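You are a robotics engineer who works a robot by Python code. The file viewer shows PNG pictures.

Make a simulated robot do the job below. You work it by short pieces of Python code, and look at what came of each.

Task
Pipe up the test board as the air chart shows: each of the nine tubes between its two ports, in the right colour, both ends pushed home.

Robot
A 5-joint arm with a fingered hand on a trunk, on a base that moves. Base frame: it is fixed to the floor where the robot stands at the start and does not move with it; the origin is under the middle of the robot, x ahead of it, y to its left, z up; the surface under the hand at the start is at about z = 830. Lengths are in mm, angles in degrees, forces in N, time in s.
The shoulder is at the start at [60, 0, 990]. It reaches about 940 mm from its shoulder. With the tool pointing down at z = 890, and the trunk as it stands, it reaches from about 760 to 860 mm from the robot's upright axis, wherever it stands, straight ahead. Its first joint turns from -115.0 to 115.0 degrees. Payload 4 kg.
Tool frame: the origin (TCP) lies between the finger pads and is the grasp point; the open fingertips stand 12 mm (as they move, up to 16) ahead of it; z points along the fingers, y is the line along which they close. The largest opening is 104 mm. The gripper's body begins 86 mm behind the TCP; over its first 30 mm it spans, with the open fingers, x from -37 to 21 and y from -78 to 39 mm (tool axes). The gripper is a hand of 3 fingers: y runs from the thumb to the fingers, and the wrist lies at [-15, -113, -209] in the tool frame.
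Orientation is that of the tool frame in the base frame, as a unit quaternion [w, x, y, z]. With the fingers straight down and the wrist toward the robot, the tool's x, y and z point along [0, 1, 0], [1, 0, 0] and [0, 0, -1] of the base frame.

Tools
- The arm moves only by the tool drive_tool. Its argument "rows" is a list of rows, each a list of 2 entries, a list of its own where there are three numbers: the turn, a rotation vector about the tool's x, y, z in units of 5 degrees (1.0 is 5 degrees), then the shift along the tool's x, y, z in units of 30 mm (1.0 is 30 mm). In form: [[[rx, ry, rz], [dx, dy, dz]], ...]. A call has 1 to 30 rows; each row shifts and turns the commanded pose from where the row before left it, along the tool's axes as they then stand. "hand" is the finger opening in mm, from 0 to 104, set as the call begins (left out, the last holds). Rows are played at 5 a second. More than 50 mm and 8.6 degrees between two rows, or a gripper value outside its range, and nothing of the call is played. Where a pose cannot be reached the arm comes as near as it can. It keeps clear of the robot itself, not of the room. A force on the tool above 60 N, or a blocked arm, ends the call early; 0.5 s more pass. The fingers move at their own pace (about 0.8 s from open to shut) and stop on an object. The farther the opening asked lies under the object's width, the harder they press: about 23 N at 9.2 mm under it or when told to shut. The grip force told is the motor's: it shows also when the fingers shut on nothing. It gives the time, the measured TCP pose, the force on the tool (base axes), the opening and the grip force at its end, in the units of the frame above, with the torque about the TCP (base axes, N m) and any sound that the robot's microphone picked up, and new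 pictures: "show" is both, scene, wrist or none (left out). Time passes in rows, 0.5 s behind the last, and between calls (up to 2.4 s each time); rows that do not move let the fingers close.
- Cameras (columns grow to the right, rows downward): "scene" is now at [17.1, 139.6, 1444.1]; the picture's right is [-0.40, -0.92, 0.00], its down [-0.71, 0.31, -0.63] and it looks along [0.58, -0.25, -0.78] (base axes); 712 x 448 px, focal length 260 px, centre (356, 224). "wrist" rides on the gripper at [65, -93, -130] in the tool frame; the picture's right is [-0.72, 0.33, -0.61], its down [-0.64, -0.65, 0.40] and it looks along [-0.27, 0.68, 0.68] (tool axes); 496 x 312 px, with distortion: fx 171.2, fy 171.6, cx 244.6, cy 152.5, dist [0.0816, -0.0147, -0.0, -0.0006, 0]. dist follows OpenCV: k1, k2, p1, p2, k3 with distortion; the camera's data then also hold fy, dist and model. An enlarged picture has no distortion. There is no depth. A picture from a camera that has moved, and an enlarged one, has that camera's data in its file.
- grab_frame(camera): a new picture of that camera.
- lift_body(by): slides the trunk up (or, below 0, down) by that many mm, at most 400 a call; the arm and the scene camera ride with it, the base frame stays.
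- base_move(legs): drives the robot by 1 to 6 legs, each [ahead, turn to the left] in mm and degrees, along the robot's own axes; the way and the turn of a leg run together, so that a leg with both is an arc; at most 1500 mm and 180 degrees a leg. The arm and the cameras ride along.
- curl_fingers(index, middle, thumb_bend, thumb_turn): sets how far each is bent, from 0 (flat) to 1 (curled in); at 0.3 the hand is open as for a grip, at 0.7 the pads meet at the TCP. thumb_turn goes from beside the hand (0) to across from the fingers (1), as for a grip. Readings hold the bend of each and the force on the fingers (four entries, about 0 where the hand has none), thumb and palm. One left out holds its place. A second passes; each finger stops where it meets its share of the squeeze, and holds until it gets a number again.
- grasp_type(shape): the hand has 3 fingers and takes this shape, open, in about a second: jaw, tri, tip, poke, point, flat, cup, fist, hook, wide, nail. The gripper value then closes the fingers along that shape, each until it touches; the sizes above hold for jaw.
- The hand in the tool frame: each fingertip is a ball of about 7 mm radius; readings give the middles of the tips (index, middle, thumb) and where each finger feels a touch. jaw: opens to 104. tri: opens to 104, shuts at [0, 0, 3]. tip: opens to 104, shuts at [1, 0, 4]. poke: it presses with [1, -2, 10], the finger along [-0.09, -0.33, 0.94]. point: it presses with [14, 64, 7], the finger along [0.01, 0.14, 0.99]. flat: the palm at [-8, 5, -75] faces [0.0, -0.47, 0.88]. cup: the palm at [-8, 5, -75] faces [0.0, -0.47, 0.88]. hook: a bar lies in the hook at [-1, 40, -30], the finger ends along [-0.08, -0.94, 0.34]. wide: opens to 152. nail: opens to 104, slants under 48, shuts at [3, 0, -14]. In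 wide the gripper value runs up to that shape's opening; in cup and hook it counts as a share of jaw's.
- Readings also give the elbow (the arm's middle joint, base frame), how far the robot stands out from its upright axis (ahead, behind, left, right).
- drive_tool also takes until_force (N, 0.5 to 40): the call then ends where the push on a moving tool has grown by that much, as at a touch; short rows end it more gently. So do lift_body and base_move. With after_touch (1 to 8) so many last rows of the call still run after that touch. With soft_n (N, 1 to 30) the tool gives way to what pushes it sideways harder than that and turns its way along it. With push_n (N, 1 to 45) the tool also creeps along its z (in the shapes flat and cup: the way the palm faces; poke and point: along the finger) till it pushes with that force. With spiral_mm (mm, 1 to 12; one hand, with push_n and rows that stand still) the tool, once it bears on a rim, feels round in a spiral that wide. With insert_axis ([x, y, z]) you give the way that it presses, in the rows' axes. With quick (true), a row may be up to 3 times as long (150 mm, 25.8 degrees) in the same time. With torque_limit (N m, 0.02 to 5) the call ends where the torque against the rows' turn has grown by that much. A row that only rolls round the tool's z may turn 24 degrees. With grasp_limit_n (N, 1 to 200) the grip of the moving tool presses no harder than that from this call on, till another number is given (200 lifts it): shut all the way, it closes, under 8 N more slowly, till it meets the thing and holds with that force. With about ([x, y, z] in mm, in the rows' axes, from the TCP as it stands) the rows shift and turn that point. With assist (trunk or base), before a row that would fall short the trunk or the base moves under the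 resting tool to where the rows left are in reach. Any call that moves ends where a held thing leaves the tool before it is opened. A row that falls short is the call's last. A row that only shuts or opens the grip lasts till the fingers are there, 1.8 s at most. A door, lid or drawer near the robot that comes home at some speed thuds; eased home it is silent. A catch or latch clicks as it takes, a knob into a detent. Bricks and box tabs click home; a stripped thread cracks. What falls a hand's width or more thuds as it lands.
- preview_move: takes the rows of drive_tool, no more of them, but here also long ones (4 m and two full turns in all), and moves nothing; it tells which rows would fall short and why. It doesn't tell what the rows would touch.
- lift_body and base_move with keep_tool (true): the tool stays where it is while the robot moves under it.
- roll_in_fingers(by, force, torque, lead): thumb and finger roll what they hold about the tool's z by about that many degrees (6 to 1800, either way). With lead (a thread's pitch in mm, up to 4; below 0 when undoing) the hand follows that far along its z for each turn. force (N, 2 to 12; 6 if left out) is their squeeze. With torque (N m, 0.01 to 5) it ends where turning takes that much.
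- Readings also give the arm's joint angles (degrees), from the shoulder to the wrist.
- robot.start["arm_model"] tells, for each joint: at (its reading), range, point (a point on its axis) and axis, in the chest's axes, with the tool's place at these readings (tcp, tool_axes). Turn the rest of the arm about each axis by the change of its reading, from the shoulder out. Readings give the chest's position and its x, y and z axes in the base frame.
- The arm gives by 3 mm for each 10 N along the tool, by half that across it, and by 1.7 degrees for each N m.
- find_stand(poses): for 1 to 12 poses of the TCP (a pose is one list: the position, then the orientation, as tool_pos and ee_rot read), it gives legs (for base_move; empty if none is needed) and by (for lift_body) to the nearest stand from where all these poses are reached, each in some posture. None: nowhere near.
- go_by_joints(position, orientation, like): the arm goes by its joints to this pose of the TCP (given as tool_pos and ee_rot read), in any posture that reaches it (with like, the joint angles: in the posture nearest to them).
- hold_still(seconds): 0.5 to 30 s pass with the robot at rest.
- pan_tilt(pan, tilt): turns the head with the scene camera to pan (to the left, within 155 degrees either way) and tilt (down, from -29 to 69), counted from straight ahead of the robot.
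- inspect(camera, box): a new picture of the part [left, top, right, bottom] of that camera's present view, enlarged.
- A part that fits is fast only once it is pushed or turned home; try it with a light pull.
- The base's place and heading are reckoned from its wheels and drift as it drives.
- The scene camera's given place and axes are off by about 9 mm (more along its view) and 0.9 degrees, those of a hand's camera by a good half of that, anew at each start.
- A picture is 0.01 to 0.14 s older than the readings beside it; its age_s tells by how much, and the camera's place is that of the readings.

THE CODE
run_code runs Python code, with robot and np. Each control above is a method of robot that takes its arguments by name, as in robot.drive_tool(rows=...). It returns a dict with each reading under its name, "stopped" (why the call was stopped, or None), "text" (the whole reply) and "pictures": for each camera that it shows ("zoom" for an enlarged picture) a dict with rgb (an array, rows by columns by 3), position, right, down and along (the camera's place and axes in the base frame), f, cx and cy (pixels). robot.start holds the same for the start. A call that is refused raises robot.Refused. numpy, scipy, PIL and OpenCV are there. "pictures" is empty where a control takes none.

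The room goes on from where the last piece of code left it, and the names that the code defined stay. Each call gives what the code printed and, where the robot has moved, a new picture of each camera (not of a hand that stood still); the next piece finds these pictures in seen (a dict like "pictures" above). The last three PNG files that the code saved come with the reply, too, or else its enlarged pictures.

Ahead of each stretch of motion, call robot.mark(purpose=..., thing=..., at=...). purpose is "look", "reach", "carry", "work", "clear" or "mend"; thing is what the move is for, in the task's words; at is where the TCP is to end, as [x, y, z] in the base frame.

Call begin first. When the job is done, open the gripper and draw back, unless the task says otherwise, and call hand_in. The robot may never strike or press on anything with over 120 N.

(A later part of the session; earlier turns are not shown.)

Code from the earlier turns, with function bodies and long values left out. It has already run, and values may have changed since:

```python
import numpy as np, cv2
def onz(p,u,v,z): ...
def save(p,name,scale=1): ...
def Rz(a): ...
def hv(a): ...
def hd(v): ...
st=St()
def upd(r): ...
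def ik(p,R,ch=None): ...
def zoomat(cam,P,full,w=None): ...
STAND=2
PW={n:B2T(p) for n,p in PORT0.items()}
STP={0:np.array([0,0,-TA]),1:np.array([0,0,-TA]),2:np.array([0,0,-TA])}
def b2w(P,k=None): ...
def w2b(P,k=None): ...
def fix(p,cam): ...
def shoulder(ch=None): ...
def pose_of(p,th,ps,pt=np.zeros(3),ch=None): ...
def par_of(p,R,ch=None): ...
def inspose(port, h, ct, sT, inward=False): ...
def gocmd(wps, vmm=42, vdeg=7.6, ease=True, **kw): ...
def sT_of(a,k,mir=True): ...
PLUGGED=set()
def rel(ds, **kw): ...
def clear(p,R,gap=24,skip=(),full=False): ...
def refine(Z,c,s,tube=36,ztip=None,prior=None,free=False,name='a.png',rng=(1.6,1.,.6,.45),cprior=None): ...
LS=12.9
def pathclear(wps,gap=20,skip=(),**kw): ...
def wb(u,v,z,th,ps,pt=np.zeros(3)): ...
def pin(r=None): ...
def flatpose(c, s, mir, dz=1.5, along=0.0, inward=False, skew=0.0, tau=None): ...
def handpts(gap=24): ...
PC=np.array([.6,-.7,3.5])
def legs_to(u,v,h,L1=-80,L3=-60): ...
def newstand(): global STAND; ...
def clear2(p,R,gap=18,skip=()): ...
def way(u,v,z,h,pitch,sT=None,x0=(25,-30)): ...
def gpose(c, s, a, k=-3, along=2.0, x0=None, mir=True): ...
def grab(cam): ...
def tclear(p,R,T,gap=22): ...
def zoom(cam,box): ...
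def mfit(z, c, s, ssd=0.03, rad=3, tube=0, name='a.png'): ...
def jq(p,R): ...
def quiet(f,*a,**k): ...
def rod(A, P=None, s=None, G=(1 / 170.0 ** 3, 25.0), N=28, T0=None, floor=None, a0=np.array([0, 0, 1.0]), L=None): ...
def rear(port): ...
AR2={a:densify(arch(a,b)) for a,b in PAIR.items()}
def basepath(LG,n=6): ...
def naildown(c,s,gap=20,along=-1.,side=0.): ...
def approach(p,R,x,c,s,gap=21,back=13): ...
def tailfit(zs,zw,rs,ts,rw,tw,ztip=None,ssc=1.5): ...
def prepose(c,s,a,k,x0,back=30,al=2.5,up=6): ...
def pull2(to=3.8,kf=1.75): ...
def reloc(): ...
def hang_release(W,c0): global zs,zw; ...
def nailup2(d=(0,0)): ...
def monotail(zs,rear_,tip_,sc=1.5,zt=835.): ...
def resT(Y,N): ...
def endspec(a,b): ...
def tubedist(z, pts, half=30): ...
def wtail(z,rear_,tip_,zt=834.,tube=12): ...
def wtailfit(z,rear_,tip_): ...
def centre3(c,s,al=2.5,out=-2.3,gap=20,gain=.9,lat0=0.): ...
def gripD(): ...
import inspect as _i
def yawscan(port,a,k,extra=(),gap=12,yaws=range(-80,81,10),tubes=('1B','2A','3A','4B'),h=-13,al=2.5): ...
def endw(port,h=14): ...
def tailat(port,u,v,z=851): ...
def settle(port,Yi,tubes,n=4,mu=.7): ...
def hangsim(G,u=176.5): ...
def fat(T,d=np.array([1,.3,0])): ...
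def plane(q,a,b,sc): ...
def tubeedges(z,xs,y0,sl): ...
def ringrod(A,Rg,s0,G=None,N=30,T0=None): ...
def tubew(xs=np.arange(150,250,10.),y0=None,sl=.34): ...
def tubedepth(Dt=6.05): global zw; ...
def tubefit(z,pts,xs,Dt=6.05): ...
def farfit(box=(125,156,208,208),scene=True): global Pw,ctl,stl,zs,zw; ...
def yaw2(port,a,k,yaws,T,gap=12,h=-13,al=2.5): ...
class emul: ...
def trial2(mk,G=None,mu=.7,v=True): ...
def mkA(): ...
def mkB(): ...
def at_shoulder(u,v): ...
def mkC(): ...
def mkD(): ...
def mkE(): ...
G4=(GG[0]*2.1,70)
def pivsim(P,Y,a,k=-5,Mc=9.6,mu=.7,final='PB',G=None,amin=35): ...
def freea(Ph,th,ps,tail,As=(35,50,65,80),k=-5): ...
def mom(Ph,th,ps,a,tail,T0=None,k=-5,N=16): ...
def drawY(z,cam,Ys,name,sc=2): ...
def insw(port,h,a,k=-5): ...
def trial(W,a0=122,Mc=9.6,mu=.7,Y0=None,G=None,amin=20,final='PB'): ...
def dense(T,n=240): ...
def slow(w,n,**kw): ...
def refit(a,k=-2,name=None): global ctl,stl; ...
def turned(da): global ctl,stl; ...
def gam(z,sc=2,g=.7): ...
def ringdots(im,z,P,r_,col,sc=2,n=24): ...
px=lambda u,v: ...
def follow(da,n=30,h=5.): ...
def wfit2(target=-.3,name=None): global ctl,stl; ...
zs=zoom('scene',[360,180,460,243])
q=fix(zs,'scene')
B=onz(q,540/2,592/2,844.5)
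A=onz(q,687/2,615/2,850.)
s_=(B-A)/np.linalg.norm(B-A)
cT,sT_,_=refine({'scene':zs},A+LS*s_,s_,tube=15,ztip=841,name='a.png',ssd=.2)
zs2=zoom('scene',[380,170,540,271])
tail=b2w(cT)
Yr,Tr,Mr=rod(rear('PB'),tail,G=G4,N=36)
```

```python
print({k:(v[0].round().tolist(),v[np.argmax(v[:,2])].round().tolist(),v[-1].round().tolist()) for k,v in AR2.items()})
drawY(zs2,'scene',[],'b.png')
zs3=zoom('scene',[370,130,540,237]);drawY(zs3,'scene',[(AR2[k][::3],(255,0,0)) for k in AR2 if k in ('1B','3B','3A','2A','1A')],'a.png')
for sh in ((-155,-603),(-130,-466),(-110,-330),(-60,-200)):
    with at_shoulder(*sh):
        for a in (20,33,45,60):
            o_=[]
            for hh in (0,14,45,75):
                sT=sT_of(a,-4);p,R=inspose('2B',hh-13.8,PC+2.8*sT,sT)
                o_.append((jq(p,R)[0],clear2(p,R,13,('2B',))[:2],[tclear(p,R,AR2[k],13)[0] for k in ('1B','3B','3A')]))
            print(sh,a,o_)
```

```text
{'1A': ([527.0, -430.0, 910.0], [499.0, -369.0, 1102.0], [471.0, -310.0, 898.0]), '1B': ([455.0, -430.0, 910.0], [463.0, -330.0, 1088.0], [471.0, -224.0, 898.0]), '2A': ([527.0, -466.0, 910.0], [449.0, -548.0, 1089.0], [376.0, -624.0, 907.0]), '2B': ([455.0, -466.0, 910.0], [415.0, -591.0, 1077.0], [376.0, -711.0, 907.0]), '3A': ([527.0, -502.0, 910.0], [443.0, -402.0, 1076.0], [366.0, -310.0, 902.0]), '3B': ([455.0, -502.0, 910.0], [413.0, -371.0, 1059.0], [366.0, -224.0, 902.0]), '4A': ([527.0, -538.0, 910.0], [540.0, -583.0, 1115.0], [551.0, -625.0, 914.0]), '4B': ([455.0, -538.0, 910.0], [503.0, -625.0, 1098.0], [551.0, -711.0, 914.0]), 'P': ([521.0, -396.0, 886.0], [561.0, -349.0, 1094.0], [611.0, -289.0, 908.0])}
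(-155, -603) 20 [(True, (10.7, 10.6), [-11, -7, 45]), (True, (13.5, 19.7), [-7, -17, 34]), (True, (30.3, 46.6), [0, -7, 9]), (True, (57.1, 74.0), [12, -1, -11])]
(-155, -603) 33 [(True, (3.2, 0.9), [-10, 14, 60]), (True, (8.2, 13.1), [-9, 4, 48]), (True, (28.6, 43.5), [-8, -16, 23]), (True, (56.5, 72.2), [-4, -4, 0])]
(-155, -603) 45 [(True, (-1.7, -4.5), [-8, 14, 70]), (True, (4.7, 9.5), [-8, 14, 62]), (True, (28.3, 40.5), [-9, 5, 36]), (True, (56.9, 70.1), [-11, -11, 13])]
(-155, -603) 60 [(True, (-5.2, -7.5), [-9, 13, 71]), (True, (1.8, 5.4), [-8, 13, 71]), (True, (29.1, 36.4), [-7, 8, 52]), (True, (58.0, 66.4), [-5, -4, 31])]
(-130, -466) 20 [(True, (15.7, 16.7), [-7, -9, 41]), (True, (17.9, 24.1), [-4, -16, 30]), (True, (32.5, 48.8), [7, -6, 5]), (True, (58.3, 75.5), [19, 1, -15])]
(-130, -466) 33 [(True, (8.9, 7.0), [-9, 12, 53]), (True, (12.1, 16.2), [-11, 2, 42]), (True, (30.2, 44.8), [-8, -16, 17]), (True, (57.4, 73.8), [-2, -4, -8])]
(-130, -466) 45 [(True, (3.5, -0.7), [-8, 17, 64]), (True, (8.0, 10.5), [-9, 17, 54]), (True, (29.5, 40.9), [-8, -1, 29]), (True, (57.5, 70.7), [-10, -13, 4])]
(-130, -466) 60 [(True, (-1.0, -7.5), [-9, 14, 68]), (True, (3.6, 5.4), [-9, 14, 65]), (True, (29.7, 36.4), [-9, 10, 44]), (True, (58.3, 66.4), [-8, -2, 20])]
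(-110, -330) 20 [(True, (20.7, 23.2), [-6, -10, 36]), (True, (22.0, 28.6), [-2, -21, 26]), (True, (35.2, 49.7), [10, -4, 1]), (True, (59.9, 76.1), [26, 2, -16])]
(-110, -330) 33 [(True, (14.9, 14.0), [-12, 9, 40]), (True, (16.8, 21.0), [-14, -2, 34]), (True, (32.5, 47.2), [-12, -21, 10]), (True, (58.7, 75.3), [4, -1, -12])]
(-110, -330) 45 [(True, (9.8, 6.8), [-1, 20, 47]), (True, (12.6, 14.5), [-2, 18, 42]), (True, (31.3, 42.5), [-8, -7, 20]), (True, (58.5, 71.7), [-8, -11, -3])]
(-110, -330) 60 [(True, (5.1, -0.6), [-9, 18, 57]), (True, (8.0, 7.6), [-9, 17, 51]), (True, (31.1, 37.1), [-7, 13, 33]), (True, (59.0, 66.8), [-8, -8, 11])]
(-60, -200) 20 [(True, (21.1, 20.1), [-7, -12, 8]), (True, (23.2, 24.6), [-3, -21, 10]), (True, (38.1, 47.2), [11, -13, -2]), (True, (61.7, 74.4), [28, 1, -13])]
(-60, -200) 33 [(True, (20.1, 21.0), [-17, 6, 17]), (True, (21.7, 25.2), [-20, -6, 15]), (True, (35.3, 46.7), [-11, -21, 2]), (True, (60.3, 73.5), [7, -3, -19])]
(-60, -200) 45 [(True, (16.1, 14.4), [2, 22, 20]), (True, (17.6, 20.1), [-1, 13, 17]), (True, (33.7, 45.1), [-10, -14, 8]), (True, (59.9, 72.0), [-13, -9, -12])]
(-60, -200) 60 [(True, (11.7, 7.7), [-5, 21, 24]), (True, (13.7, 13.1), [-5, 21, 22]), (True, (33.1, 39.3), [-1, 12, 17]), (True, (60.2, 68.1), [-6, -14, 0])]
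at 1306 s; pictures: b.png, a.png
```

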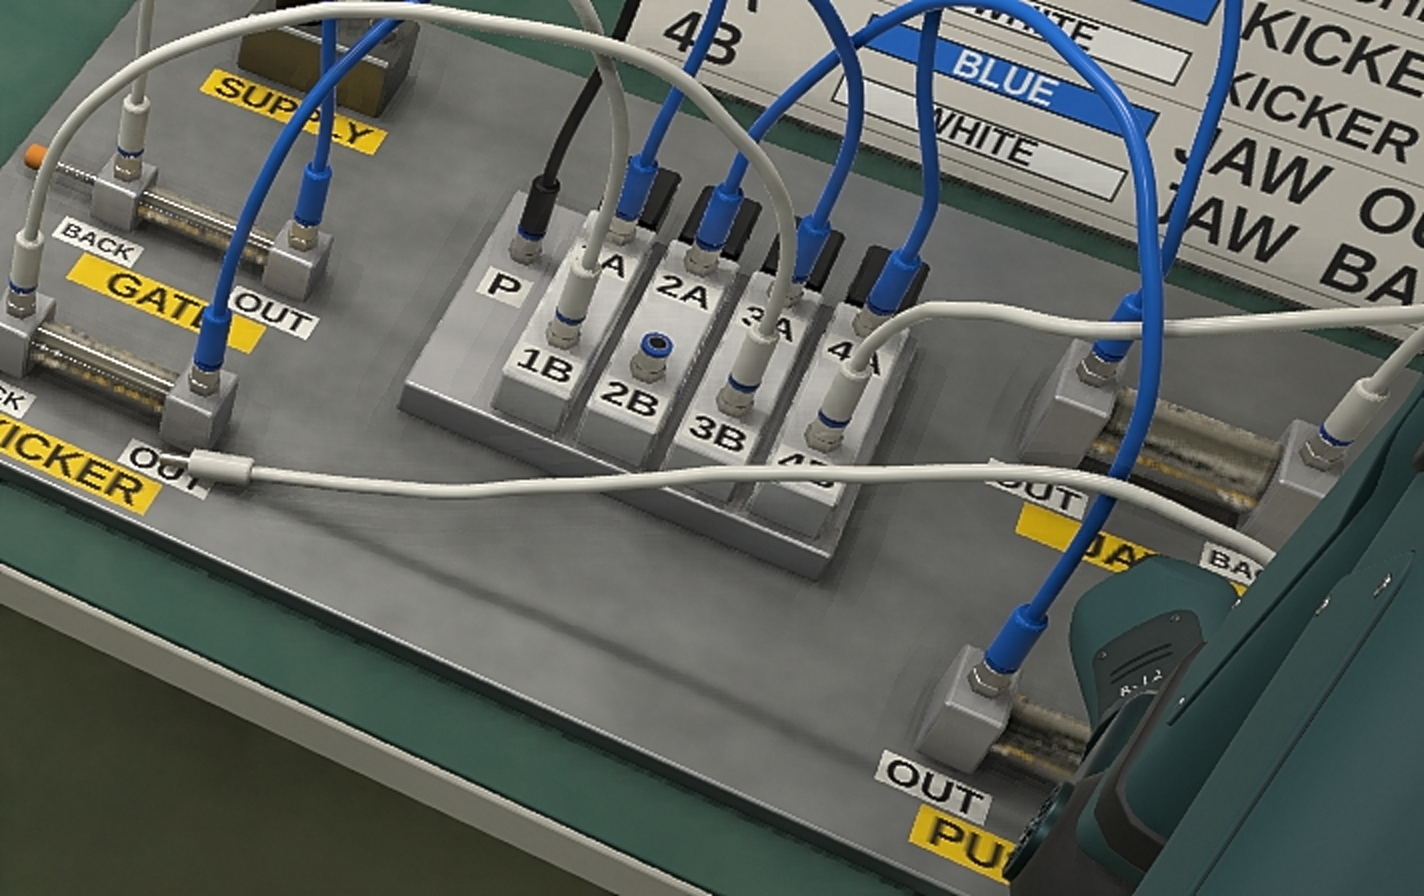

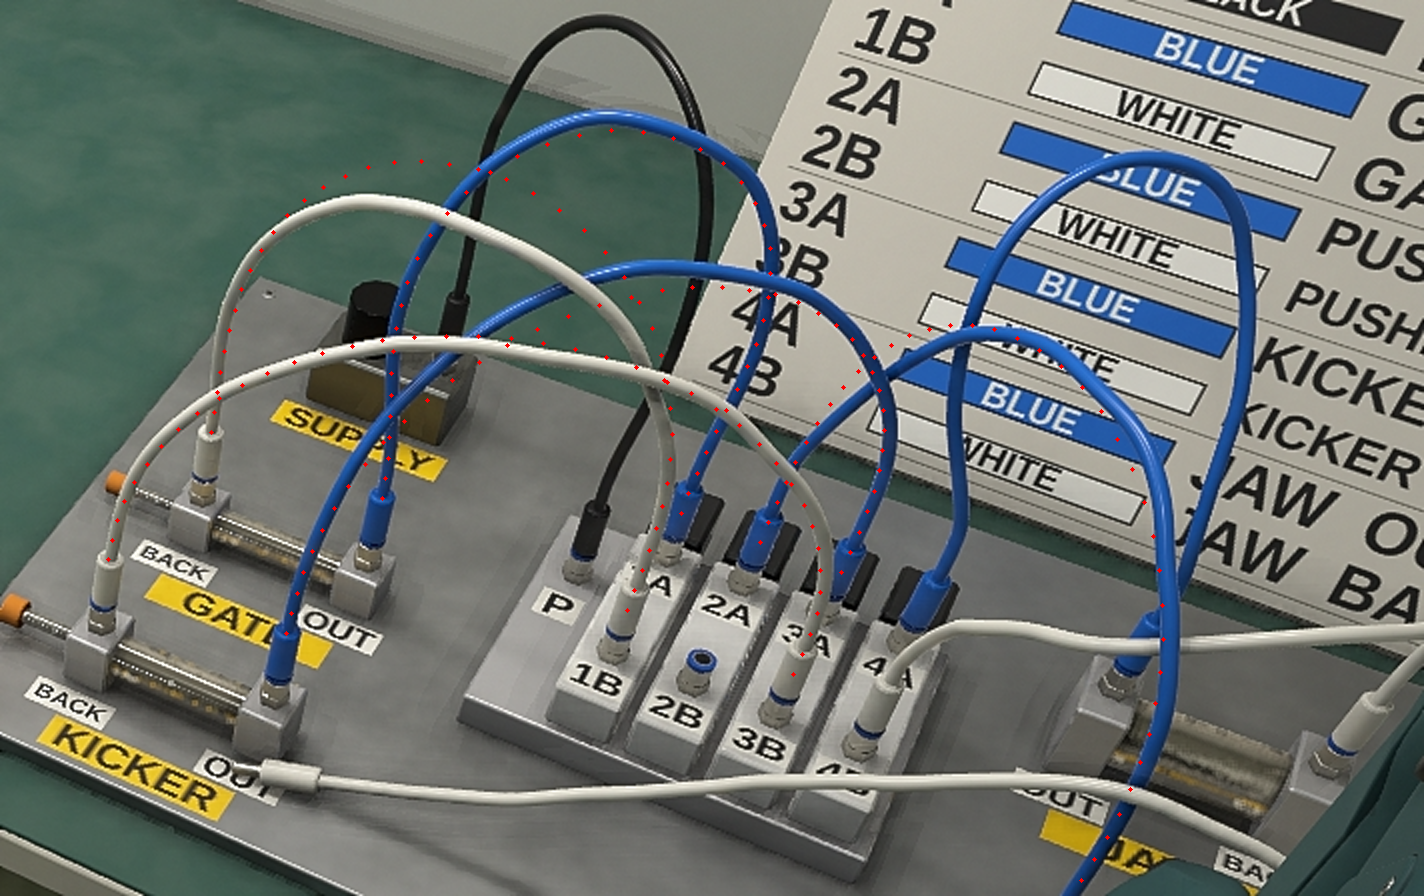

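```python
def topplot(p,R,gap=13,ctr=(445,-440),sc=3.,W=480,label='',tubes=('1B','3B','3A'),extra=()):
    d,H,Wp=clear(p,R,gap,full=True);im=np.full((W,W,3),255,np.uint8)
    def P2(P): return (int(W/2-(P[1]-ctr[1])*sc),int(W/2-(P[0]-ctr[0])*sc))
    def col(z): t=np.clip((z-890)/170,0,1);c=cv2.applyColorMap(np.uint8([[t*255]]),cv2.COLORMAP_JET)[0,0][::-1];return tuple(int(x) for x in c)
    for i in np.argsort(Wp[:,2]):
        if Wp[i,2]<1075: cv2.circle(im,P2(Wp[i]),int(H[i,3]*sc),col(Wp[i,2]),1)
    for n in PW: cv2.circle(im,P2(PW[n]),int(6*sc),(0,0,0),2)
    for T in [AR2[k] for k in tubes]+list(extra):
        for P in T[::2]: cv2.circle(im,P2(P),4,col(P[2]),-1)
    cv2.putText(im,label,(5,20),0,.6,(0,0,0),2);return im
ims=[]
for sh,a in (((-155,-603),33),((-110,-330),33),((-110,-330),48),((-60,-200),33),((-60,-200),48),((-60,-200),62)):
    with at_shoulder(*sh):
        sT=sT_of(a,-4);p,R=inspose('2B',-13.8,PC+4*sT,sT);ims.append(topplot(p,R,label='%s a%d %s'%(sh,a,clear2(p,R,13,('2B',))[:2])))
save(np.vstack([np.hstack(ims[:3]),np.hstack(ims[3:])]),'a.png')
```

```text
at 1306 s; pictures: a.png
```

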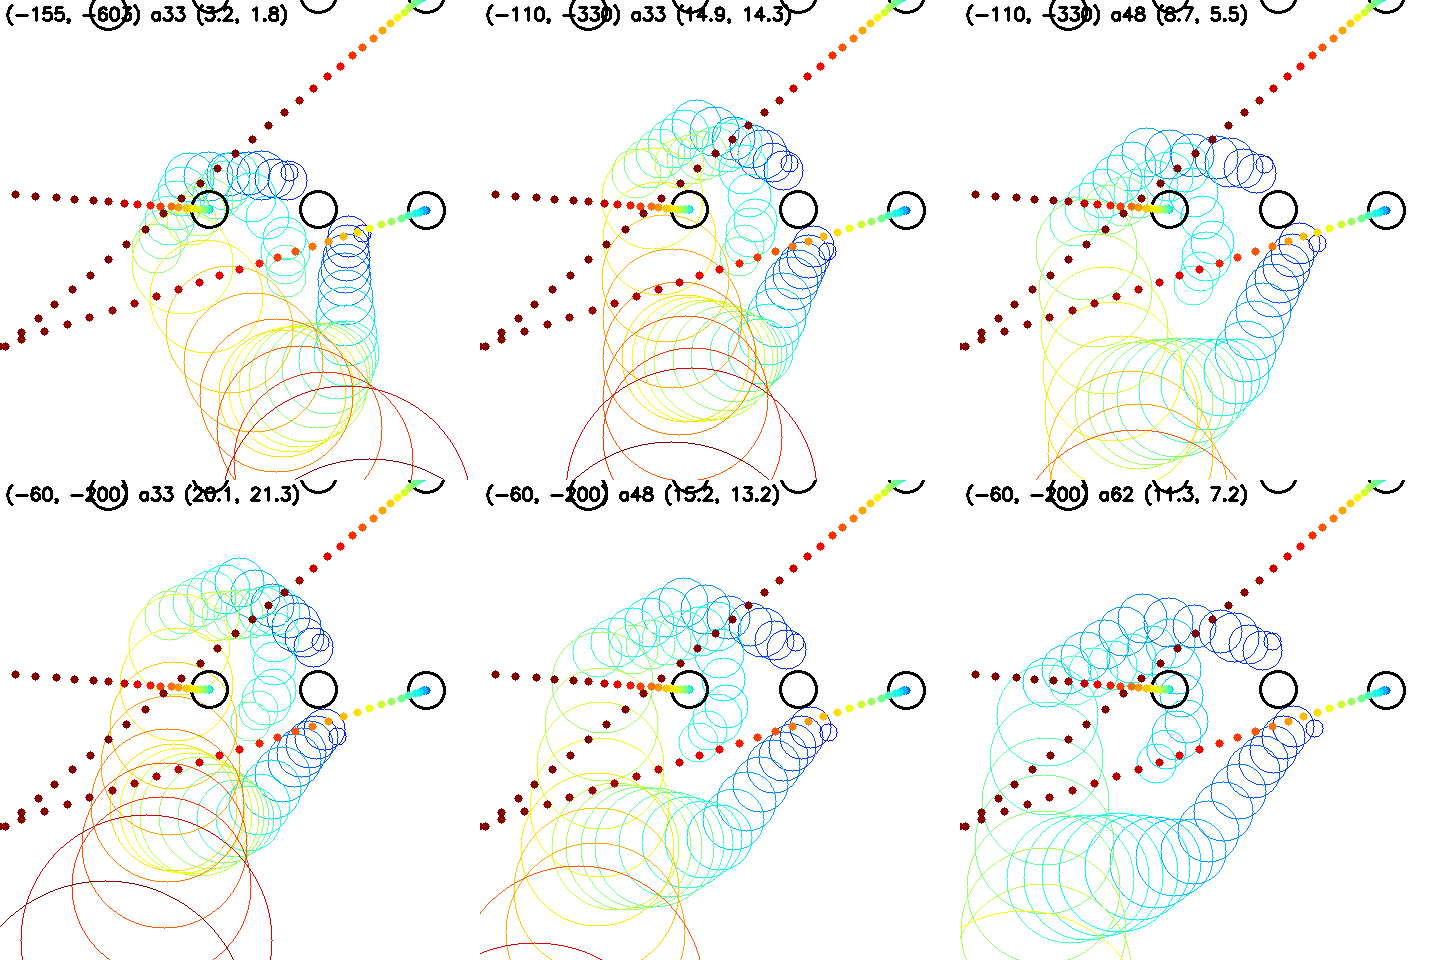

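```python
def parts(p,R,gap=13):
    d,H,W=clear(p,R,gap,('2B',),full=True);idx=(H[:,1]>0)&(H[:,0]>-5)&(H[:,2]>-70);thb=(H[:,1]<0)&(H[:,0]>-1)&(H[:,2]>-70)
    return round(float(d[idx].min()),1),round(float(d[thb].min()),1),round(float(d[~idx&~thb].min()),1)
ims=[]
for sh in ((-155,-603),(-40,-680),(50,-680)):
    with at_shoulder(*sh):
        for a in (35,45,52,60):
            o_=[]
            for k,al in ((-3,3),(-3,7),(-10,7),(-3,19)):
                sT=sT_of(a,k);p,R=inspose('2B',-13.8,PC+al*sT,sT)
                o_.append((parts(p,R),[tclear(p,R,AR2[k_],13)[0] for k_ in ('1B','3B')]))
                if a in (45,60) and k==-10: ims.append(topplot(p,R,label='%s a%d'%(sh,a)))
            print(sh,a,jq(p,R),o_)
save(np.vstack([np.hstack(ims[0::2]),np.hstack(ims[1::2])]),'a.png')
```

```text
(-155, -603) 35 (True, [26, 39, 109, -20, -47]) [((-0.7, 12.0, 17.5), [-10, 16]), ((2.3, 12.0, 21.5), [-11, 15]), ((4.7, 13.1, 24.9), [-5, 17]), ((8.5, 12.0, 33.4), [-10, 6])]
(-155, -603) 45 (True, [25, 40, 113, -31, -57]) [((-4.9, 10.1, 14.6), [-9, 14]), ((-1.9, 10.1, 18.6), [-9, 14]), ((0.6, 11.1, 21.9), [-8, 15]), ((5.8, 10.1, 30.6), [-8, 14])]
(-155, -603) 52 (True, [25, 41, 115, -39, -62]) [((-6.7, 9.3, 12.2), [-7, 13]), ((-3.9, 9.3, 16.2), [-7, 13]), ((-1.7, 10.1, 19.5), [-8, 14]), ((4.4, 9.3, 28.2), [-7, 13])]
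(-155, -603) 60 (True, [24, 44, 117, -49, -68]) [((-7.5, 8.7, 9.1), [-9, 13]), ((-5.4, 8.7, 13.1), [-9, 13]), ((-3.8, 9.3, 16.5), [-8, 13]), ((3.1, 8.8, 25.0), [-9, 13])]
(-40, -680) 35 (True, [15, 31, 127, -29, -47]) [((-2.6, 10.1, 17.1), [-8, 14]), ((-1.8, 10.1, 21.1), [-8, 14]), ((1.3, 11.1, 24.5), [-9, 15]), ((6.2, 10.1, 33.1), [-8, 9])]
(-40, -680) 45 (True, [14, 33, 130, -41, -57]) [((-5.1, 8.9, 14.6), [-8, 13]), ((-4.8, 8.9, 18.6), [-8, 13]), ((-1.8, 9.8, 21.9), [-7, 14]), ((4.2, 8.9, 30.6), [-7, 13])]
(-40, -680) 52 (True, [14, 35, 132, -50, -62]) [((-6.7, 8.6, 12.6), [-5, 13]), ((-5.8, 8.6, 16.5), [-5, 13]), ((-3.3, 9.3, 19.9), [-5, 13]), ((3.3, 8.6, 28.4), [-5, 13])]
(-40, -680) 60 (True, [13, 38, 133, -60, -68]) [((-6.3, 8.5, 11.5), [-2, 13]), ((-5.7, 8.5, 15.0), [-2, 13]), ((-4.4, 9.0, 18.2), [-3, 13]), ((2.4, 8.6, 26.3), [-2, 12])]
(50, -680) 35 (True, [10, 24, 142, -37, -47]) [((-3.7, 9.5, 17.1), [-9, 14]), ((-3.1, 9.5, 21.1), [-9, 14]), ((0.2, 10.5, 24.5), [-11, 15]), ((5.5, 9.5, 33.1), [-9, 11])]
(50, -680) 45 (True, [9, 27, 145, -50, -57]) [((-5.5, 8.8, 14.6), [-5, 13]), ((-5.2, 8.8, 18.6), [-5, 13]), ((-2.2, 9.5, 22.1), [-5, 14]), ((3.9, 8.8, 30.6), [-5, 13])]
(50, -680) 52 (True, [9, 31, 146, -60, -62]) [((-6.1, 8.7, 13.4), [-2, 13]), ((-5.3, 8.7, 17.2), [-2, 13]), ((-3.2, 9.3, 20.6), [-3, 13]), ((3.2, 8.7, 28.9), [-2, 12])]
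(50, -680) 60 (False, [8, 36, 147, -72, -68]) [((-4.5, 8.6, 13.2), [0, 13]), ((-4.5, 8.6, 16.5), [0, 13]), ((-3.7, 8.8, 19.5), [0, 13]), ((2.6, 9.0, 27.3), [0, 12])]
at 1306 s; pictures: a.png
```

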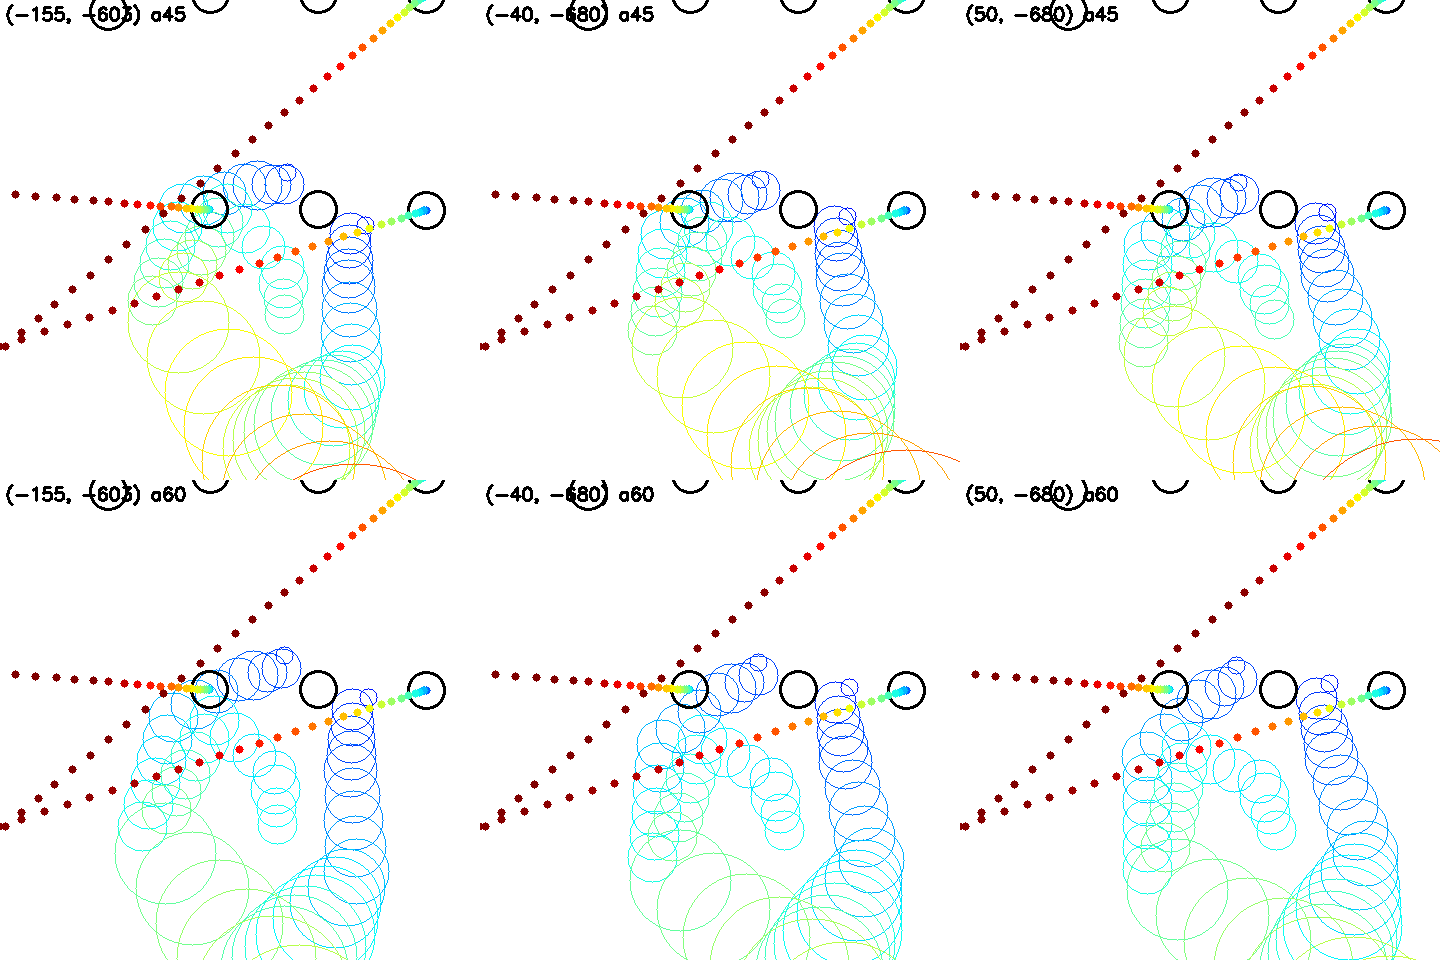

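```python
print([l for l in robot.start['text'].split('\n') if 'trunk' in l or 'lift' in l][:5]);print({k:v for k,v in st.r.items() if k not in ('pictures','text')})
for sh,dz in (((-40,-670),0),((10,-670),0),((10,-670),70),((50,-670),70)):
    with emul(np.r_[(w2b(np.array([*sh,0.]))-shoulder())[:2],dz]):
        print(sh,dz)
        for a,k in ((45,-8),(52,-4),(58,0)):
            sT=sT_of(a,k);o_=[]
            for hh,du in ((-13.8,0),(10,0),(15,-50)):
                p,R=inspose('2B',hh,PC+26*sT,sT);p,R=pose_of(p+[du,0,0],*par_of(p,R));o_.append((jq(p,R)[1][1:4],parts(p,R,4)[0],[tclear(p,R,AR2[k_],4)[0] for k_ in ('1B','3B')]))
            print('  ',a,k,o_)
            s_=hv(105-STP[STAND][2])*np.cos(np.radians(10));s_[2]=-np.sin(np.radians(10))
            for p,R,x in gpose(cT+[0,0,2],s_,a,k,26):
                if jq(p,R)[0]: print('      pick',x.round(),jq(p,R)[1],'y-tilt %.0f'%np.degrees(np.arcsin(R[2,1])),clear2(p,R,14))
```

```text
['trunk travel left (down, up): [-503.0, 487.0]']
{'stopped': None, 'clock': 1305.7, 'tool_pos': [341.9, -694.1, 911.8], 'ee_rot': [0.423, 0.43, 0.777, -0.182], 'wrist_force': [-1.2, 0.3, -7.5], 'mean force': [-0.24, -0.15, -7.09], 'ft_torque': [-0.01, 0.08, 0.01], 'finger_gap': 6.2, 'grip_force': 21.8, 'shape': 'tip', 'bend': [0.68, 1.0, 0.67, 1.0], 'finger forces': [20.2, 0.0, 0.1, 0.0, 21.4, 0.0], 'fingertips': [[1.3, 8.8, 4.4], [-8.1, -1.9, -57.9], [3.0, -10.8, 2.9]], 'touch': [[0.5, 5.2, 3.0], None, [2.9, -6.2, 2.2]], 'joint angles': [48.4, 41.0, 0.0, 131.0, 0.0, -57.6, -63.2], 'elbow': [62.1, -614.5, 1381.0], "joints allow a turn about the tool's z of": [0.0, 0.0], 'trunk travel left (down, up)': [-662.0, 328.0], 'robot x, y, heading': [-231.4, -597.1, 37.3], 'stands out': [442.0, 286.0, 326.0, 435.0], 'chest position': [-230.5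, -601.7, 1149.7], 'chest axes': [[0.7959, 0.6055, -0.0003], [-0.6055, 0.7959, 0.0004], [0.0005, -0.0001, 1.0]], 'head pan, tilt': [-8.0, 50.0]}
(-40, -670) 0
   45 -8 [([32, 132, -46], 13.5, [-6, 17]), ([28, 133, -43], 35.6, [-5, 6]), ([23, 142, -47], 55.6, [41, 38])]
   52 -4 [([34, 133, -50], 11.4, [-3, 16]), ([29, 134, -47], 33.5, [-1, 9]), ([25, 143, -51], 55.6, [43, 42])]
   58 0 [([35, 134, -54], 9.6, [-1, 16]), ([31, 135, -50], 31.6, [0, 9]), ([26, 143, -55], 55.5, [44, 41])]
(10, -670) 0
   45 -8 [([29, 141, -52], 13.4, [-5, 16]), ([25, 141, -48], 35.5, [-4, 6]), ([20, 150, -52], 55.7, [42, 39])]
   52 -4 [([31, 141, -56], 11.3, [-2, 16]), ([26, 142, -52], 33.5, [0, 9]), ([22, 151, -56], 55.7, [44, 42])]
   58 0 [([33, 142, -60], 9.6, [1, 15]), ([28, 143, -56], 31.6, [1, 9]), ([24, 151, -60], 55.7, [45, 40])]
      pick [ 4. 11.] [0, 67, 135, -108, 11] y-tilt 48 (-7.1, 0.4, [0.0, -20.0, -13.0])
      pick [36. 26.] [1, 43, 138, -56, 26] y-tilt 13 (-0.0, 14.6, [0.0, -20.0, -13.0])
(10, -670) 70
   45 -8 [([44, 137, -62], 13.4, [-5, 16]), ([39, 138, -59], 35.5, [-4, 6]), ([37, 146, -65], 55.7, [42, 39])]
   52 -4 [([46, 137, -66], 11.3, [-2, 16]), ([41, 139, -63], 33.5, [0, 9]), ([39, 147, -69], 55.7, [44, 42])]
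   58 0 [([47, 137, -69], 9.6, [1, 15]), ([42, 139, -66], 31.6, [1, 9]), ([41, 147, -73], 55.7, [45, 40])]
      pick [ 4. 11.] [0, 80, 124, -110, 11] y-tilt 48 (-7.1, 0.4, [0.0, -20.0, -13.0])
      pick [36. 26.] [1, 57, 132, -63, 26] y-tilt 13 (-0.0, 14.6, [0.0, -20.0, -13.0])
(50, -670) 70
   45 -8 [([43, 143, -68], 13.3, [-3, 15]), ([38, 144, -64], 35.4, [-2, 7]), ([37, 152, -71], 55.8, [43, 40])]
   52 -4 [([45, 143, -72], 11.4, [0, 15]), ([40, 145, -68], 33.5, [1, 8]), ([39, 152, -75], 55.9, [45, 41])]
      pick [40. 38.] [-2, 56, 136, -63, 38] y-tilt 6 (2.2, 16.4, [0.0, -20.0, -13.0])
   58 0 [([48, 143, -75], 9.7, [2, 15]), ([42, 145, -72], 31.7, [3, 8]), ([42, 152, -79], 55.9, [46, 39])]
      pick [48. 34.] [-2, 51, 134, -47, 34] y-tilt -1 (3.9, 19.5, [0.0, -20.0, -13.0])
at 1306 s; pictures: none, as the robot has not moved
```

```python
YW=dense(Yr)
print(b2w(np.r_[st.base[:2],0]),st.base[2]+STP[STAND][2],b2w(shoulder()))
LG=[[0,-47],[60,0],[135,7]];basepath(LG)
th,ps=par_of(st.p,st.R);H0=b2w(st.p);print(H0,th,ps)
W=[wb(H0[0]-9,H0[1]+12,H0[2]+8,th,ps),wb(H0[0]-40,H0[1]+14,H0[2]+16,th,ps+2),wb(290,-660,950,28,-50),wb(215,-500,965,36,-15),wb(70,-300,975,44,20),wb(-92,-210,985,48,34)]
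st.cmd=None;P=pathclear(W,20,skip=('PB',));print([tclear(p,R,AR2['2A'],20)[0] for p,R in P]);print([tclear(p,R,YW[8:],20)[0] for p,R in P]);print([jq(*x)[1] for x in P])
```

```text
[-203.46 -638.31    0.  ] 39.85953084125801 [-156.28 -604.43 1149.68]
chest front u 161 legs [571, 674, 26] end (array([  -9.28, -654.33]), np.float64(-0.14046915874199017))
[ 373.6  -709.61  911.8 ] 24.29885950680722 -63.1747028930934
n 19 all ok False qmin [-36.   6.   0. 134.   0. -61. -63.] qmax [ 47.  38.   0. 157.   0. -18.  34.]
[20.7, 42.9, 61.9, 79.4, 101.8, 118.1, 125.8, 133.6, 142.9, 154.8, 169.7, 187.8, 208.9, 233.3, 261.8, 292.5, 323.4, 348.3, 360.3]
[10, 33, 52, 73, 97, 128, 162, 197, 233, 270, 305, 340, 368, 396, 425, 453, 480, 500, 509]
[14, 35, 48, 62, 75, 90, 105, 127, 152, 179, 206, 233, 263, 294, 326, 361, 399, 428, 441]
[[47, 38, 134, -59, -63], [47, 34, 142, -61, -59], [45, 27, 147, -56, -52], [42, 22, 151, -53, -44], [38, 19, 153, -50, -35], [33, 16, 154, -47, -27], [28, 13, 155, -44, -19], [23, 11, 156, -41, -12], [17, 10, 157, -38, -6], [12, 8, 157, -36, 1], [6, 8, 156, -33, 7], [0, 7, 156, -31, 12], [-6, 7, 155, -28, 17], [-12, 7, 154, -26, 22], [-18, 7, 153, -24, 26], [-24, 6, 152, -22, 29], [-30, 7, 151, -20, 32], [-34, 7, 150, -19, 33], [-36, 7, 149, -18, 34]]
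at 1306 s; pictures: none, as the robot has not moved
```

```python
W=[wb(H0[0]-9,H0[1]+12,H0[2]+6,th,ps),wb(H0[0]-35,H0[1]+13,H0[2]+10,th+2,ps+2),wb(310,-690,925,36,-52)]
st.cmd=None;P=pathclear(W,20,skip=('PB',));print([tclear(p,R,AR2['2A'],20)[0] for p,R in P],[tclear(p,R,YW[8:],20)[0] for p,R in P])
if all(ik(*x)[2] for x in P):
    robot.mark(purpose='clear',thing='white tube at PUSHER BACK',at=W[-1][:3].tolist())
    rel([[0,0,-2],[0,0,0]],hand=20,grasp_limit_n=11);gocmd(W,vmm=26)
    z1=zoomat('wrist',w2b(PW['PB'])+[0,0,5],fix(grab('wrist'),'wrist'));save(gam(z1),'a.png')
    zs=zoom('scene',[380,170,540,271]);save(zs,'b.png',2)
```

```text
n 5 all ok True qmin [ 47.  28.   0. 134.   0. -58. -63.] qmax [ 48.  39.   0. 140.   0. -42. -52.]
[18.5, 29.7, 40.4, 43.3, 43.2]
[8, 25, 36, 38, 38] [16, 26, 39, 41, 40]
t 1307 None pos [ 342.3 -694.3  912. ] F [0.2, 0.9, -0.7] None fing [0.1, 0.0, 0.1, 0.0, 0.1, 0.1] []
t 1308 stop None pos [ 278.7 -669.5  923.2] err [-0.54  2.17 -1.8 ] rot err 0.4 F [0.2, -0.1, 0.2] gap 21.3 grip 0.0
at 1308 s; pictures: scene, wrist, a.png, b.png
```

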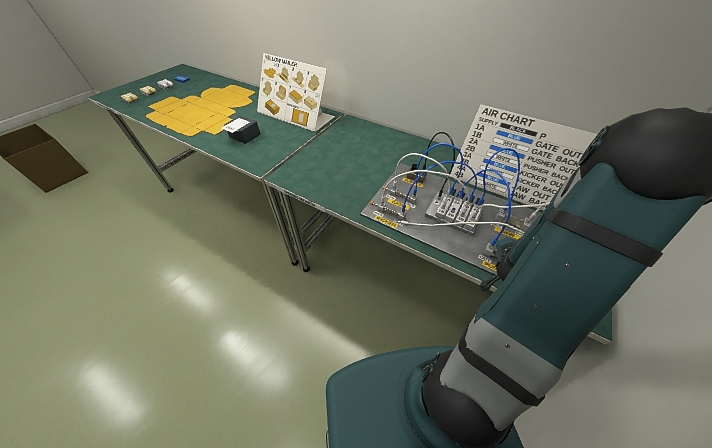

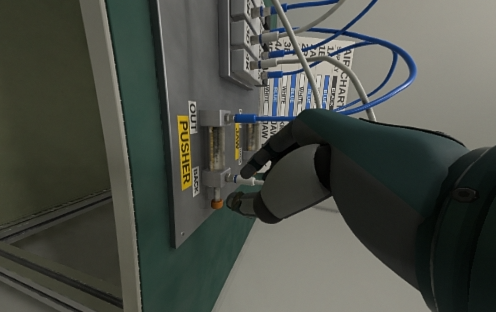

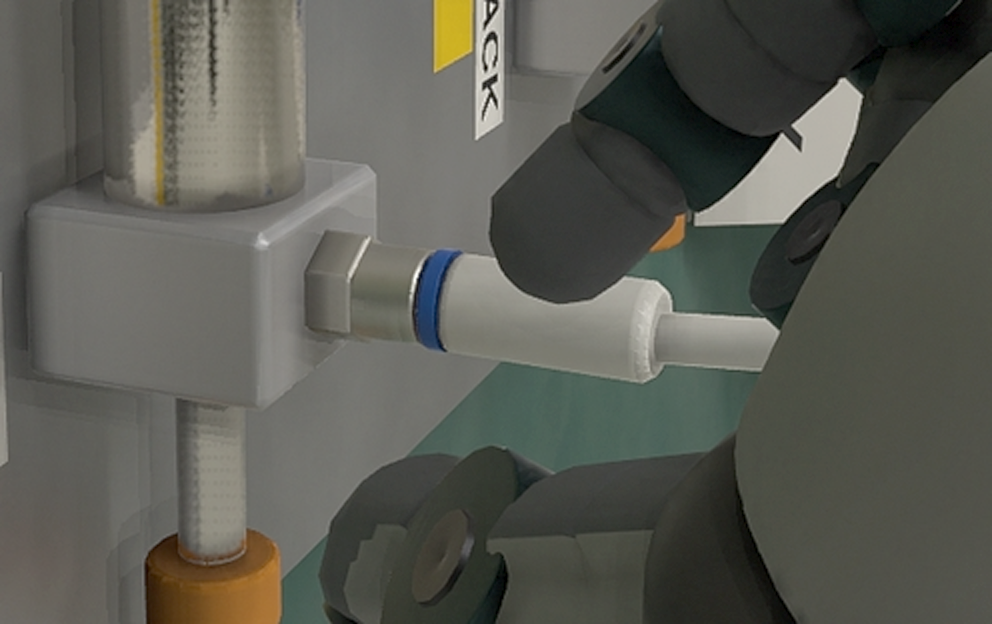

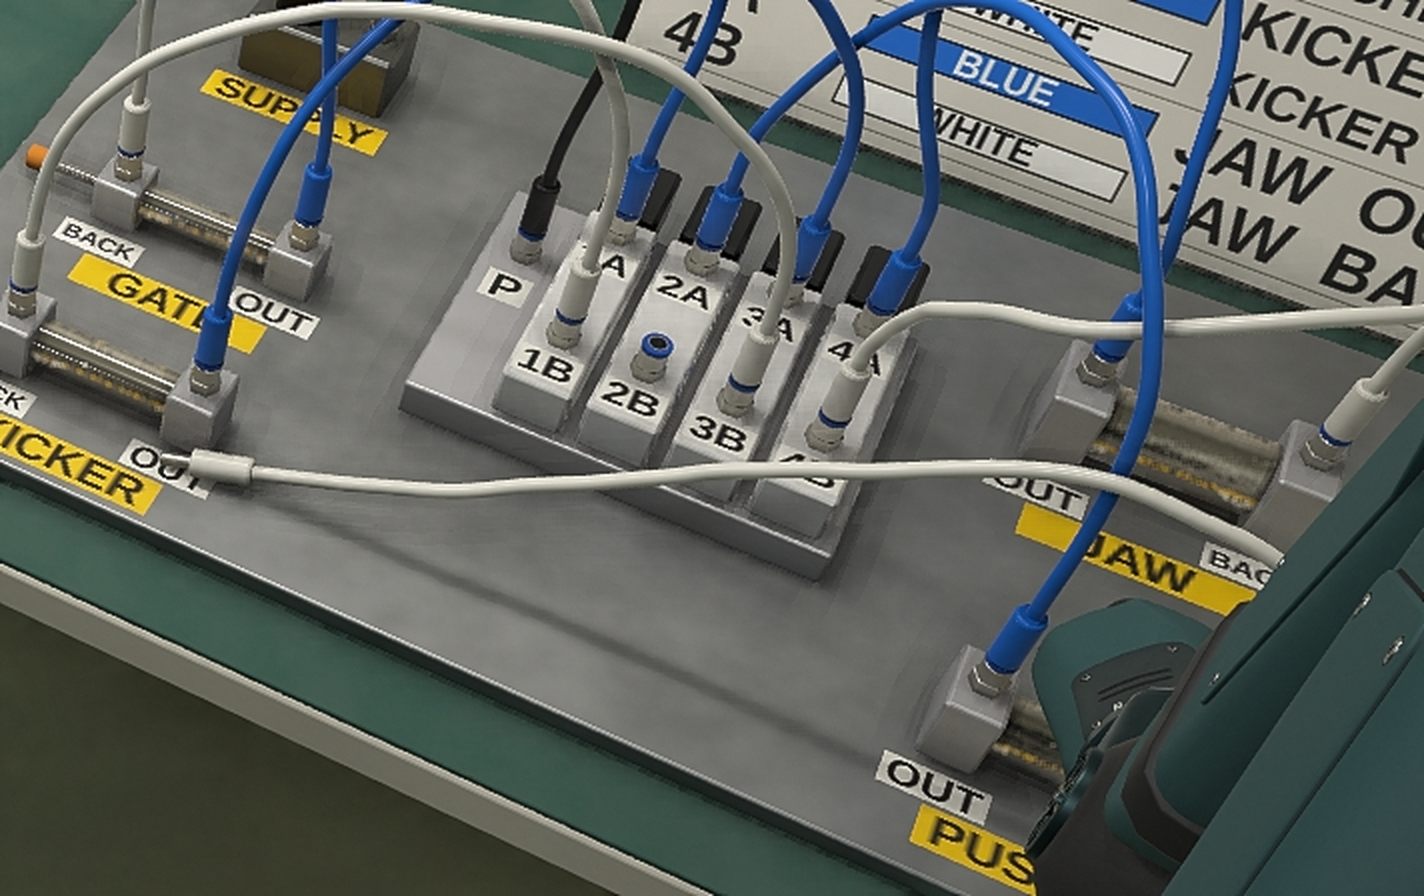

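```python
zsT=zoom('scene',[372,190,490,264]);save(zsT,'a.png',2);S_old=STP[STAND].copy()
q=fix(zsT,'scene');cT,sT_,_=refine({'scene':zsT},cT,sT_,tube=15,ztip=841,name='d.png',ssd=.2);cTb=b2w(cT);sTb=Rz(STP[STAND][2])@sT_;print(cTb,sTb)
for dz in (100,150,200):
    with emul(np.r_[(w2b(np.array([50,-654,0.]))-shoulder())[:2],dz]):
        sT=sT_of(55,-2);o_=[]
        for (u,v,z,h,pt) in ((352,-355,851,106,-10),(355,-375,890,100,-30),(370,-415,930,90,-55),(405,-455,965,75,-80),(455,-466,965,70,-89.9),(455,-466,939,70,-89.9)):
            w=quiet(way,u,v,z,h,pt,sT,x0=(45,20) if pt>-40 else (30,-40));p,R=pose_of(w[:3],w[3],w[4]);o_.append((w[3:].round().astype(int).tolist(),jq(p,R)[1][1:4],'%.2f'%np.linalg.norm(R@sT-np.r_[(hv(h-STP[STAND][2])*np.cos(np.radians(pt)))[:2],np.sin(np.radians(pt))])))
        print(dz,o_)
```

```text
cost 31 n [63] c [ 331.56 -314.14  847.36] hd 108 pitch -2 sd [0.72 0.18 0.81] [3.1 2.6] 
[ 346.3  -330.49  847.36] [-0.36  0.93 -0.03]
100 [([34, 30], [67, 133, -76], '0.00'), ([-1, -10], [86, 128, -125], '0.00'), ([6, -35], [74, 140, -118], '0.00'), ([19, -58], [56, 148, -95], '0.00'), ([26, -65], [48, 143, -75], '0.00'), ([26, -65], [54, 140, -78], '0.00')]
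150 [([34, 30], [76, 126, -78], '0.00'), ([-1, -10], [94, 119, -124], '0.00'), ([6, -35], [83, 132, -119], '0.00'), ([19, -58], [66, 141, -99], '0.00'), ([26, -65], [59, 138, -80], '0.00'), ([26, -65], [64, 134, -82], '0.00')]
200 [([34, 30], [85, 118, -78], '0.00'), ([-1, -10], [101, 109, -122], '0.00'), ([6, -35], [91, 123, -118], '0.00'), ([19, -58], [76, 134, -101], '0.00'), ([26, -65], [68, 131, -84], '0.00'), ([26, -65], [73, 127, -85], '0.00')]
at 1308 s; pictures: a.png, d.png
```

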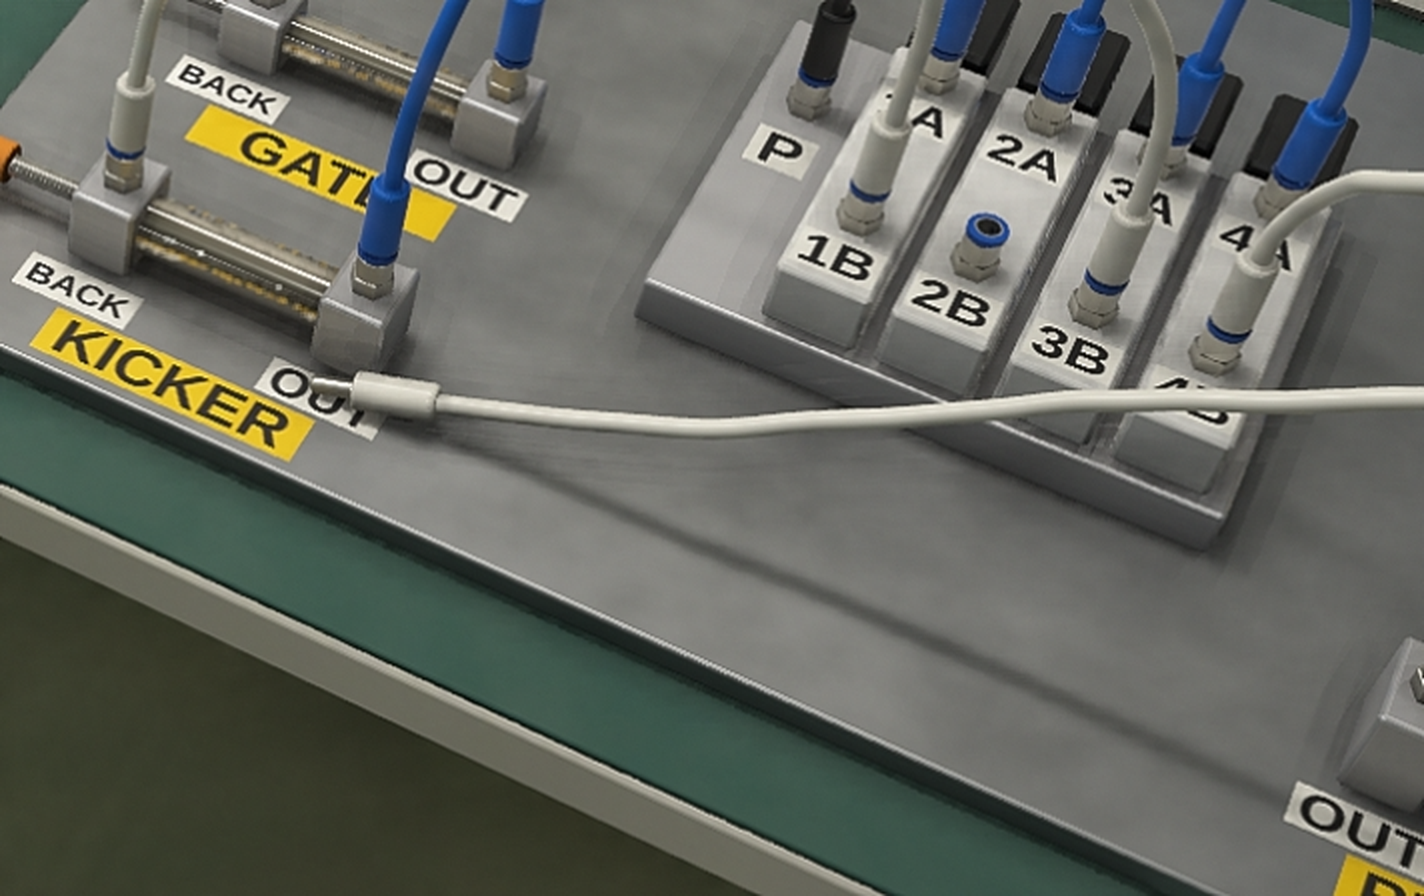

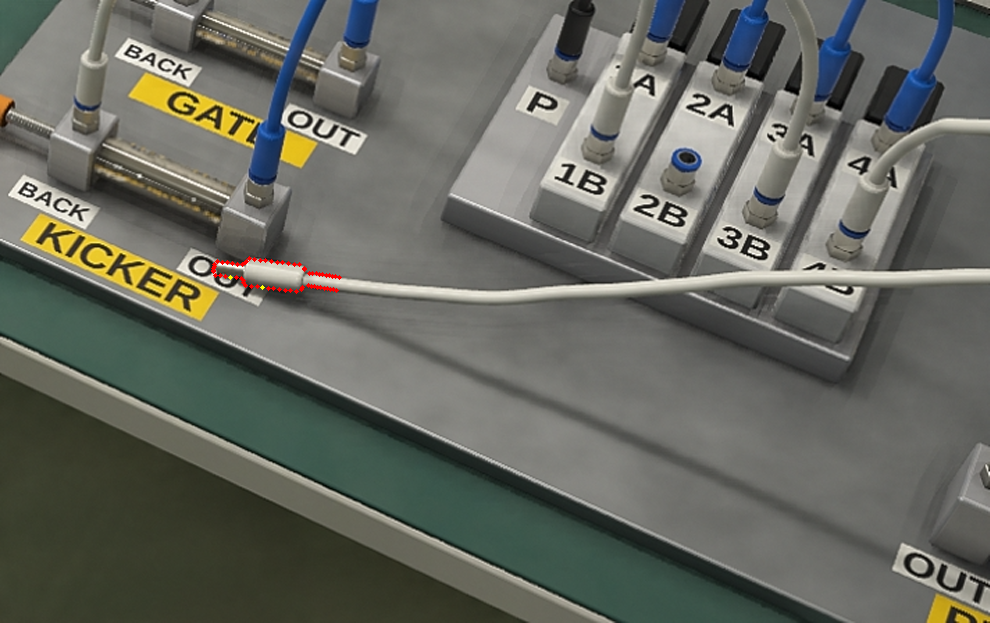

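```python
robot.mark(purpose='reach',thing='white tube 2B - PUSHER BACK, loose end',at=w2b(np.array([352,-355,851.])).tolist())
upd(robot.lift_body(by=120));st.cmd=None;print(b2w(st.p),b2w(shoulder()),st.r['wrist_force'])
W=[wb(255,-600,1010,40,-38),wb(170,-400,1000,44,0),wb(20,-270,995,46,22),wb(-100,-232,990,48,32)]
P=pathclear(W,20);print([jq(*x)[1] for x in P])
if all(ik(*x)[2] for x in P): gocmd(W,vmm=48)
```

```text
[ 310.61 -689.   1043.3 ] [-157.44 -602.99 1268.41] [-0.4, 0.8, -0.3]
n 18 all ok False qmin [-37.  29.   0. 141.   0. -48. -50.] qmax [ 46.  32.   0. 151.   0. -43.  32.]
[124.9, 117.3, 124.3, 144.5, 164.9, 166.1, 168.1, 172.2, 179.4, 191.3, 207.9, 228.7, 251.6, 278.1, 307.7, 336.6, 359.7, 370.9]
[[46, 29, 141, -43, -50], [43, 30, 144, -45, -45], [39, 30, 147, -47, -40], [35, 30, 149, -48, -33], [30, 30, 150, -48, -26], [25, 30, 150, -48, -19], [20, 30, 150, -47, -12], [14, 30, 150, -46, -5], [9, 30, 150, -46, 1], [4, 30, 150, -46, 6], [-2, 31, 150, -46, 11], [-7, 31, 151, -46, 15], [-13, 31, 151, -46, 19], [-19, 31, 151, -46, 22], [-24, 32, 151, -46, 26], [-30, 32, 151, -45, 29], [-35, 32, 151, -45, 31], [-37, 32, 151, -45, 32]]
at 1310 s; pictures: scene, wrist
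```

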